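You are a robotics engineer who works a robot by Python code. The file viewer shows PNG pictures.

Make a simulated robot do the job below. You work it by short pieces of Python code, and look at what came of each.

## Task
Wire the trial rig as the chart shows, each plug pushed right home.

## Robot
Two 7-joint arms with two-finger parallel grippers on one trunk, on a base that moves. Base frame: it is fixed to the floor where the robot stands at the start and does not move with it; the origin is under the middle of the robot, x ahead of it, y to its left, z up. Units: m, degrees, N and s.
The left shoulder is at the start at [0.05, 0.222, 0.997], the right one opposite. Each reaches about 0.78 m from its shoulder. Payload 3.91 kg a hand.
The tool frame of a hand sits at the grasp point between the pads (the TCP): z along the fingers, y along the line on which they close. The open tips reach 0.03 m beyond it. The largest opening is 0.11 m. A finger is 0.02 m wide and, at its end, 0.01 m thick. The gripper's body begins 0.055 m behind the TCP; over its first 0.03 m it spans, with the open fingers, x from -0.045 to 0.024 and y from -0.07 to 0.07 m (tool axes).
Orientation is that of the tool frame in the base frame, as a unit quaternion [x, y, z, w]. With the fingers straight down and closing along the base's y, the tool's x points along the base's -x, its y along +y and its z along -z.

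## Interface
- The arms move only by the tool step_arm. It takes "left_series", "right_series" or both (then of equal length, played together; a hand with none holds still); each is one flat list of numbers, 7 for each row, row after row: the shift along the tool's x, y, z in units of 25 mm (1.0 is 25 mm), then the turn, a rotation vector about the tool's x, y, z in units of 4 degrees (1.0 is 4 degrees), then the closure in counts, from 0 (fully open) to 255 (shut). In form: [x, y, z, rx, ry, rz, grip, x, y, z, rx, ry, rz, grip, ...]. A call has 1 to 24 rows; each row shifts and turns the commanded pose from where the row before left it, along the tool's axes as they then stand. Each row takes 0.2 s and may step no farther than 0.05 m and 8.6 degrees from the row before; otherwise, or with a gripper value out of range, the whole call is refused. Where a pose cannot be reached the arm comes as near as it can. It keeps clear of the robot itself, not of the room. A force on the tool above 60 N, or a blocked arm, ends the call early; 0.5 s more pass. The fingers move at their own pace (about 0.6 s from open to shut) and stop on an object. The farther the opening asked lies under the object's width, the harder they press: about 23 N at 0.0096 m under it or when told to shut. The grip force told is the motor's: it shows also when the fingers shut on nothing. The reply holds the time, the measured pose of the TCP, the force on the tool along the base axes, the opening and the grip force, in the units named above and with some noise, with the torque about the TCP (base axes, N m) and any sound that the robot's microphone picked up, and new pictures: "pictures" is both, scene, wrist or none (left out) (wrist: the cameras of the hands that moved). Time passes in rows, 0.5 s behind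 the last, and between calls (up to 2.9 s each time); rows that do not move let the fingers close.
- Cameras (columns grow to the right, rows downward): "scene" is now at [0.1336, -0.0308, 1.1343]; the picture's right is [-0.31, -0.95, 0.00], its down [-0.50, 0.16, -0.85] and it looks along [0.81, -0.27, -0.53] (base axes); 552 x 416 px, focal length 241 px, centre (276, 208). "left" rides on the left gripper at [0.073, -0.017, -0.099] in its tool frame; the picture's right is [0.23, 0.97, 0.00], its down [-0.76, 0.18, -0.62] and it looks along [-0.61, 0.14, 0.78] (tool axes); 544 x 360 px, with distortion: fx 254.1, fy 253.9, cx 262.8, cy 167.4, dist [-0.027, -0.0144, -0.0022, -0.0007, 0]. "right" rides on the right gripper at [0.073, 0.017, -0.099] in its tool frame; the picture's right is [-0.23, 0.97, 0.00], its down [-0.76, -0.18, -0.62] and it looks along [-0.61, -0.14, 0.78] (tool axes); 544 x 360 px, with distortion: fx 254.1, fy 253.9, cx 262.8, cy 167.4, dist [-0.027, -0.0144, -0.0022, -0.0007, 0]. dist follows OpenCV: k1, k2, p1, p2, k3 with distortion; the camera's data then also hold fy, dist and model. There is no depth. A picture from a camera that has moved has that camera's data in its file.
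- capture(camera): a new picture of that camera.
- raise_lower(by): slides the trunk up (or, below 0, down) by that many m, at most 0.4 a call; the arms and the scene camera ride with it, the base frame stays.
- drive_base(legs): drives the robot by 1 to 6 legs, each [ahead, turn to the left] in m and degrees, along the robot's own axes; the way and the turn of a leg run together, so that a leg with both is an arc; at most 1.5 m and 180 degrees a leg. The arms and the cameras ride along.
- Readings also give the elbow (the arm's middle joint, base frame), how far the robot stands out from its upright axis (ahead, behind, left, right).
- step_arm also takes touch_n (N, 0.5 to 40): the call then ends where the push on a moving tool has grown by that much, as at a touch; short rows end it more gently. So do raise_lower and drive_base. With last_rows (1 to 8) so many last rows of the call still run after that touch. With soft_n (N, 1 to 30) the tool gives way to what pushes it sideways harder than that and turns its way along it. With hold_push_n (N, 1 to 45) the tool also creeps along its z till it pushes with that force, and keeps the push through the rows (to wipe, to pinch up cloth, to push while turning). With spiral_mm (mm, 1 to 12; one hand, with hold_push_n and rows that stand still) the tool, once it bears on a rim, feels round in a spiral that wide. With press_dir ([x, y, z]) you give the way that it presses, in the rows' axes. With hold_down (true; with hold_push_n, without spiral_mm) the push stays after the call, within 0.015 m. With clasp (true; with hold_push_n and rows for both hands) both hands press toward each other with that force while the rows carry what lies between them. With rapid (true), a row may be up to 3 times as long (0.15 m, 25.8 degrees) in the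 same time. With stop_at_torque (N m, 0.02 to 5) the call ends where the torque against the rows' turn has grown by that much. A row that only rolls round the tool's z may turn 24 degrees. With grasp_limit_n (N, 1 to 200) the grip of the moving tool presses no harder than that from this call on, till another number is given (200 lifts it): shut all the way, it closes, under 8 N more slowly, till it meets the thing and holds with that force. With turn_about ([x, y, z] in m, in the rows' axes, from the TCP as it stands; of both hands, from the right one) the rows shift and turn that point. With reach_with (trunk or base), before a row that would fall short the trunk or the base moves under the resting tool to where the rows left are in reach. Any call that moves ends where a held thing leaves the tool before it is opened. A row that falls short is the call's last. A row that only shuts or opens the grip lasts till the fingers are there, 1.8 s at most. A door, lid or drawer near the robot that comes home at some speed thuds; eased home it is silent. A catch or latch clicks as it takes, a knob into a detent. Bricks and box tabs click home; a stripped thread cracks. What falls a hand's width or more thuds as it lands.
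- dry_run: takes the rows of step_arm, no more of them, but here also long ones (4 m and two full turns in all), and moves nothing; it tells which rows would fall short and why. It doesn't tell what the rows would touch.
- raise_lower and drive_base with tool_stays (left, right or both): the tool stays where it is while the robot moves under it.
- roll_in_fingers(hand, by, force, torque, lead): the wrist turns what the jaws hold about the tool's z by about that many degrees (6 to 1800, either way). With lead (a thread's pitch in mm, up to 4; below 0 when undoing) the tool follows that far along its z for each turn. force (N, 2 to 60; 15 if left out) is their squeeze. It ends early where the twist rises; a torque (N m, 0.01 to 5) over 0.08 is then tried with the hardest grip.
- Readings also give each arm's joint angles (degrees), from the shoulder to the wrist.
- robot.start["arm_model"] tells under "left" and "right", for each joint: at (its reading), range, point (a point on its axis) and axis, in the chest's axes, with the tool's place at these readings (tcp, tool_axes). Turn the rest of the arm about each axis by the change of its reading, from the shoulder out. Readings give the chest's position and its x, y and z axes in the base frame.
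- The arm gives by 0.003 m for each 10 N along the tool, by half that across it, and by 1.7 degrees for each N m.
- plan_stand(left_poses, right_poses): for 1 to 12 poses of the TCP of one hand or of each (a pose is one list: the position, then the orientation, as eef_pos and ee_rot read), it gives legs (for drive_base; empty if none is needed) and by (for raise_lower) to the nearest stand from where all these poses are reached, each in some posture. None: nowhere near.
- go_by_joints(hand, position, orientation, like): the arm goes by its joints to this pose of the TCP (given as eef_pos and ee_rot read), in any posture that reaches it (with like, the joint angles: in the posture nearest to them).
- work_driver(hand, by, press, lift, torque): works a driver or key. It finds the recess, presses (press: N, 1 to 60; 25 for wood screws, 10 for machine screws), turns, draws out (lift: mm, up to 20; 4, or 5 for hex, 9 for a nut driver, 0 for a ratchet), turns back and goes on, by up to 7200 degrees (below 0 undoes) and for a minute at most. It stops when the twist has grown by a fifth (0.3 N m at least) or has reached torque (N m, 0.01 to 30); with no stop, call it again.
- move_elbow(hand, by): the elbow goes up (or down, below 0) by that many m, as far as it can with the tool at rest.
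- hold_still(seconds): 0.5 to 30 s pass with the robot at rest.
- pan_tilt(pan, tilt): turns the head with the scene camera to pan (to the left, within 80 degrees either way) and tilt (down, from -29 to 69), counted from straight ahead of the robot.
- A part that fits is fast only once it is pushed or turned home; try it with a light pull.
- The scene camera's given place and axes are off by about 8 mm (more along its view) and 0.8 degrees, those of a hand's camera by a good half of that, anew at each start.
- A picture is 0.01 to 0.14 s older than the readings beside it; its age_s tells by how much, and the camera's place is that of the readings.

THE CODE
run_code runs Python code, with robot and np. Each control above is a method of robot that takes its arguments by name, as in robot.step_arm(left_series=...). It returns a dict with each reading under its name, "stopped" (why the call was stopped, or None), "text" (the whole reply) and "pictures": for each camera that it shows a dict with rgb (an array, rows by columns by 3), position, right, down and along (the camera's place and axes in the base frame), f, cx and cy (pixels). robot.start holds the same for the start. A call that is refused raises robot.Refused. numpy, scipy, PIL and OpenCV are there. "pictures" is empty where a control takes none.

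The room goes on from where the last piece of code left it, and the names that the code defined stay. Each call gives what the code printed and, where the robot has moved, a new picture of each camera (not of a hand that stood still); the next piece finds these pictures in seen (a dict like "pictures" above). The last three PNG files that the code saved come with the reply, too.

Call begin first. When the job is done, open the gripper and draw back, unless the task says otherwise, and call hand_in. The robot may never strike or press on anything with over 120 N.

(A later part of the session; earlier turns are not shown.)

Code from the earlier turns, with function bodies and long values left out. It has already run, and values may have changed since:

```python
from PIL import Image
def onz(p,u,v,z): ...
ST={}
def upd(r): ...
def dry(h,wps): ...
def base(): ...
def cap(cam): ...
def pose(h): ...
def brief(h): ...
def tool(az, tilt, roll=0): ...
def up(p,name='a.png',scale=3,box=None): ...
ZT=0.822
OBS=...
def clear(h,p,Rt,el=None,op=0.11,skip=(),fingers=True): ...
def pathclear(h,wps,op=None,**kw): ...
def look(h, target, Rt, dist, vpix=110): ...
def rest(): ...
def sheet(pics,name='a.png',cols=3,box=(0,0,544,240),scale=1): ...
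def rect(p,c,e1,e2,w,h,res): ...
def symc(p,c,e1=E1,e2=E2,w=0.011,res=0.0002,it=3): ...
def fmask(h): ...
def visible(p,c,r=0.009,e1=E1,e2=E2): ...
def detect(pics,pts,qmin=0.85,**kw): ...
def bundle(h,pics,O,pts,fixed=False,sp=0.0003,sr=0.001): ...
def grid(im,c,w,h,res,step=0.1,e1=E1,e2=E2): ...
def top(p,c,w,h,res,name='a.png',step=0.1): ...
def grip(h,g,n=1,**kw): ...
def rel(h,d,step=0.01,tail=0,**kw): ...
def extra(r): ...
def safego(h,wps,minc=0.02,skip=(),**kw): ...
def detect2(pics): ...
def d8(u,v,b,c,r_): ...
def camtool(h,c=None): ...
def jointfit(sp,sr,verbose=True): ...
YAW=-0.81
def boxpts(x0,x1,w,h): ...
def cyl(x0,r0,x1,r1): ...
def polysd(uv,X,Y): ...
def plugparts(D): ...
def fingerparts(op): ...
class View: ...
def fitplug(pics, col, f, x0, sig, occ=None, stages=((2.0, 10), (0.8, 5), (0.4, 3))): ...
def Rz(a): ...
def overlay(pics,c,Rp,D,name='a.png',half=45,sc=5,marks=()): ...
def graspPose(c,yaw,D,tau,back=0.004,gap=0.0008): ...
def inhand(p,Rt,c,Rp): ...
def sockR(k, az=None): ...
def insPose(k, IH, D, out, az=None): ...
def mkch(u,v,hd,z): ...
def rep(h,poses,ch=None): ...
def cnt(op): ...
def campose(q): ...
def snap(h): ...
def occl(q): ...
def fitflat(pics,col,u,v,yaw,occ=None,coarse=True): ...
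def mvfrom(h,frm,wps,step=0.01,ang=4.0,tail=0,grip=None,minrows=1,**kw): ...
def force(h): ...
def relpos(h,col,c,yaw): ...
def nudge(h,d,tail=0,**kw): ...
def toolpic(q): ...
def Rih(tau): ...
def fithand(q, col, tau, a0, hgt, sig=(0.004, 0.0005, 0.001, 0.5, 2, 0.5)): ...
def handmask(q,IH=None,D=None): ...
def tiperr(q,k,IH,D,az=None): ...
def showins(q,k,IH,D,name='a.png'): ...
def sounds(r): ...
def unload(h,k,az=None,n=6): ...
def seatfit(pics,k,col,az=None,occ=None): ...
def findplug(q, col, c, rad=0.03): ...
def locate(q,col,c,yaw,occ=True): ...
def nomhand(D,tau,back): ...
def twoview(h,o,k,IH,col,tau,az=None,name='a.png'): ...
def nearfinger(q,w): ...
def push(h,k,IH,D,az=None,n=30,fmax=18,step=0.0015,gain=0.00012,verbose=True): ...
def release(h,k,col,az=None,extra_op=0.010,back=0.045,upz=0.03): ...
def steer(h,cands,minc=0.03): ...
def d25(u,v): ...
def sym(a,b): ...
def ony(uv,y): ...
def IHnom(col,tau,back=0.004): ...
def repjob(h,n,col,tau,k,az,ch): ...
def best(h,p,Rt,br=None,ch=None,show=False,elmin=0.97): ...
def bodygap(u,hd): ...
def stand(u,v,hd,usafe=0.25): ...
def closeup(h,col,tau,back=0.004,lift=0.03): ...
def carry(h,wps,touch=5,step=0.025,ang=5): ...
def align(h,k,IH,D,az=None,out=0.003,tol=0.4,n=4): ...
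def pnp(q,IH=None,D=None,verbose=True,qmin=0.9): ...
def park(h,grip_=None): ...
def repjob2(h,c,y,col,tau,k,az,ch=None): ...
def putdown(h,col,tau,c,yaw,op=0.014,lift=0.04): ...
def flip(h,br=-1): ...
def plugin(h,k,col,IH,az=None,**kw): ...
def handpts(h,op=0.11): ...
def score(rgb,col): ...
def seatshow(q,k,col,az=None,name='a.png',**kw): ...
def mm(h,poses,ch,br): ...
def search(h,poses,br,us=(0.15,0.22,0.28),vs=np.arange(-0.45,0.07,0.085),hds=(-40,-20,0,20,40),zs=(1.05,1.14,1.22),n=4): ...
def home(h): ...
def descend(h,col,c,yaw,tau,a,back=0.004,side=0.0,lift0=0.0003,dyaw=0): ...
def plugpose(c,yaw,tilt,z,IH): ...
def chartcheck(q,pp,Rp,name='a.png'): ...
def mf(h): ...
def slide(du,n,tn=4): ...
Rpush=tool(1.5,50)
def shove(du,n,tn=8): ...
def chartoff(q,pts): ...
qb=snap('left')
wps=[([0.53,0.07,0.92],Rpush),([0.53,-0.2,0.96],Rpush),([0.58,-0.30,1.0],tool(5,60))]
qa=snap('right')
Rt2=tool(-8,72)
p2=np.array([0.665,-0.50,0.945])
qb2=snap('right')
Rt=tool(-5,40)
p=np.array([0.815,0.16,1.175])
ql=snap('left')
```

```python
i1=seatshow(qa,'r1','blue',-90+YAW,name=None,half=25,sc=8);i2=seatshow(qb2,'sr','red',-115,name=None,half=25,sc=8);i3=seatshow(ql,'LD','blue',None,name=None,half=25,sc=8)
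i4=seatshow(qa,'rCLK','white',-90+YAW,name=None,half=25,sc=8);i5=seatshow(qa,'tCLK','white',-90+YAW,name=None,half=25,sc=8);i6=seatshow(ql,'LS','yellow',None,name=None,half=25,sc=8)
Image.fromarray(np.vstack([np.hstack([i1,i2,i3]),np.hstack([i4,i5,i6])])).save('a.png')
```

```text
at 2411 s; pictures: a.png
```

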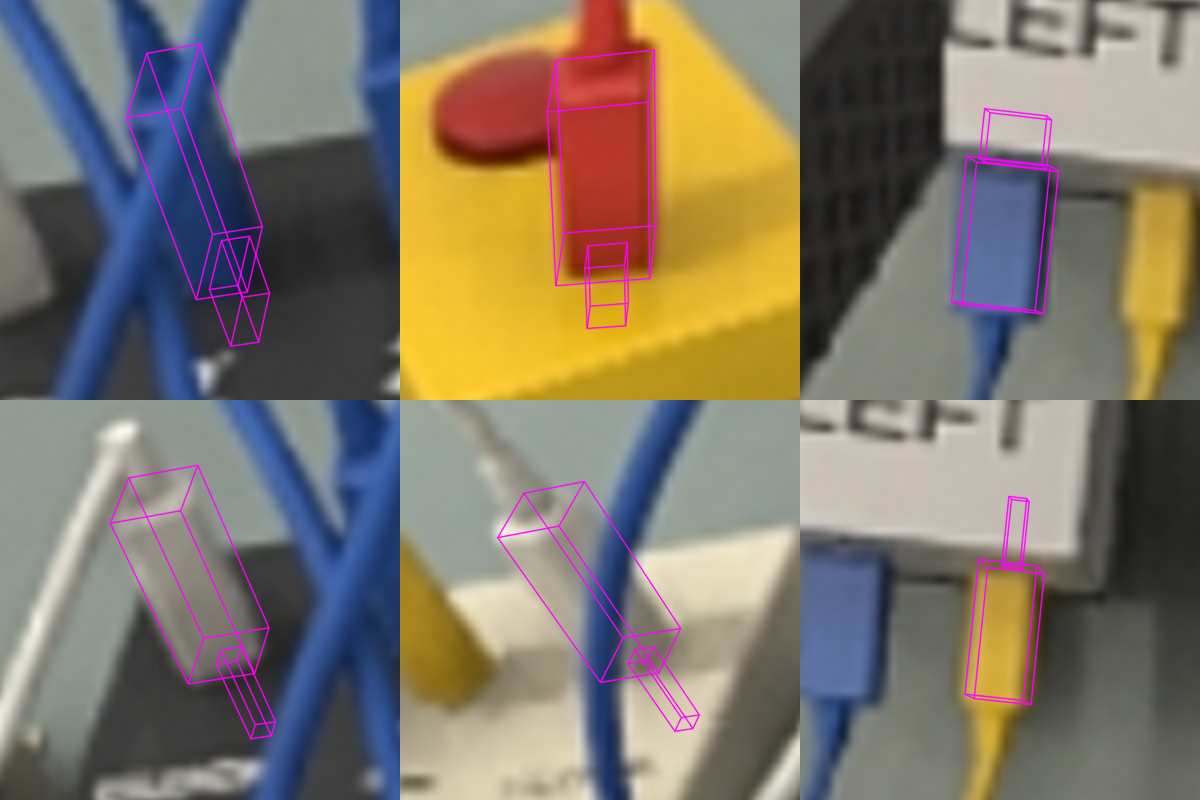

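```python
safego('right',[([0.58,-0.45,1.05],tool(-8,62))],fix=0,touch_n=4,quiet=True)
safego('left',[([0.76,0.2,1.27],tool(0,55))],fix=0,touch_n=4,quiet=True)
r=upd(robot.drive_base(legs=[[-0.2,0]]));print(r['stopped'],sounds(r),base())
home('right')
w=[([0.45,0.32,1.27],tool(15,62))]
if 'every row' in dry('left',w): safego('left',w,fix=0,quiet=True)
brief('left');brief('right')
upd(robot.hold_still(seconds=5));print(sounds(ST))
r=upd(robot.pan_tilt(pan=-3,tilt=30));s=cap('scene');up(s,'a.png',3,(90,110,480,330))
```

```text
None [] [-0.0654 -0.0266  2.    ]
right t 2429.2 p [ 0.4219 -0.2916  1.2772] z [ 0.854 -0.15  -0.498] x [ 0.489 -0.093  0.867] F [ 0.5  0.7 -0.3] M [-0.    0.02  0.01] open 0.1103 gf 0.0 J [ 140   63 -118  126   59  -74 -102] elb [ 0.096 -0.506  1.352] stopped None
left t 2431.2 p [0.452  0.3209 1.2726] z [ 0.855  0.226 -0.467] x [0.452 0.117 0.885] F [ 0.2 -0.2 -0.1] M [0.02 0.   0.01] open 0.11 gf 0.1 J [ 106   69  -84  116 -130   75   63] elb [0.09  0.473 1.281] stopped None
right t 2431.2 p [ 0.4212 -0.2913  1.2757] z [ 0.854 -0.15  -0.498] x [ 0.489 -0.093  0.867] F [-0.2 -0.1  0.3] M [-0.    0.02  0.01] open 0.1103 gf 0.1 J [ 140   63 -118  126   59  -74 -102] elb [ 0.099 -0.503  1.351] stopped None
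[]
at 2437 s; pictures: scene, right, left, a.png
```

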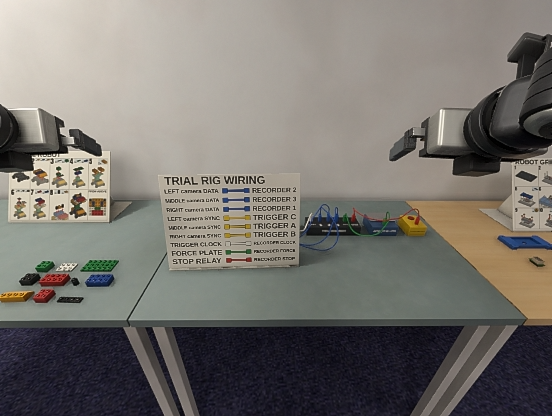

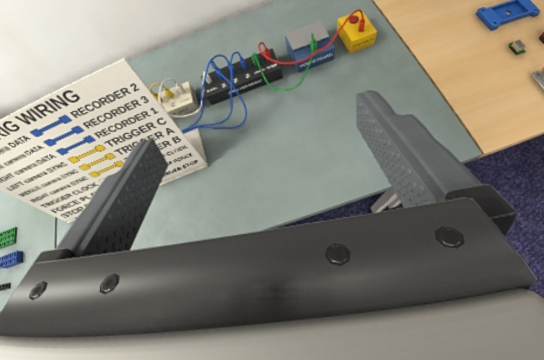

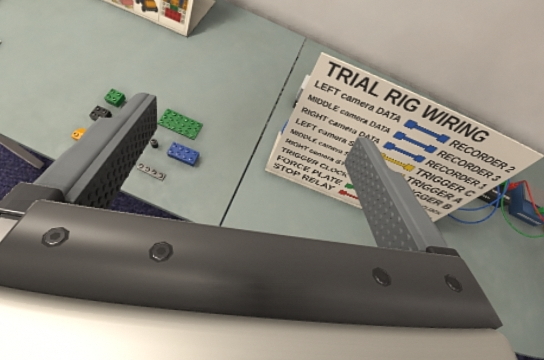

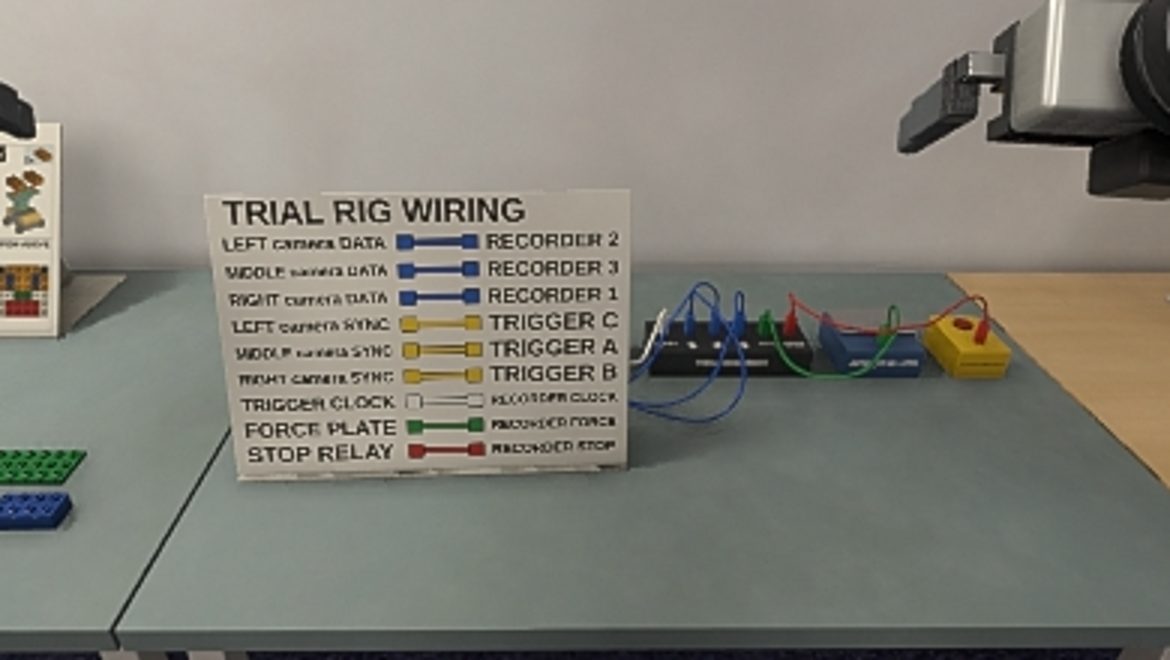

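Request:
hand_in()

```text
Handed in.
```

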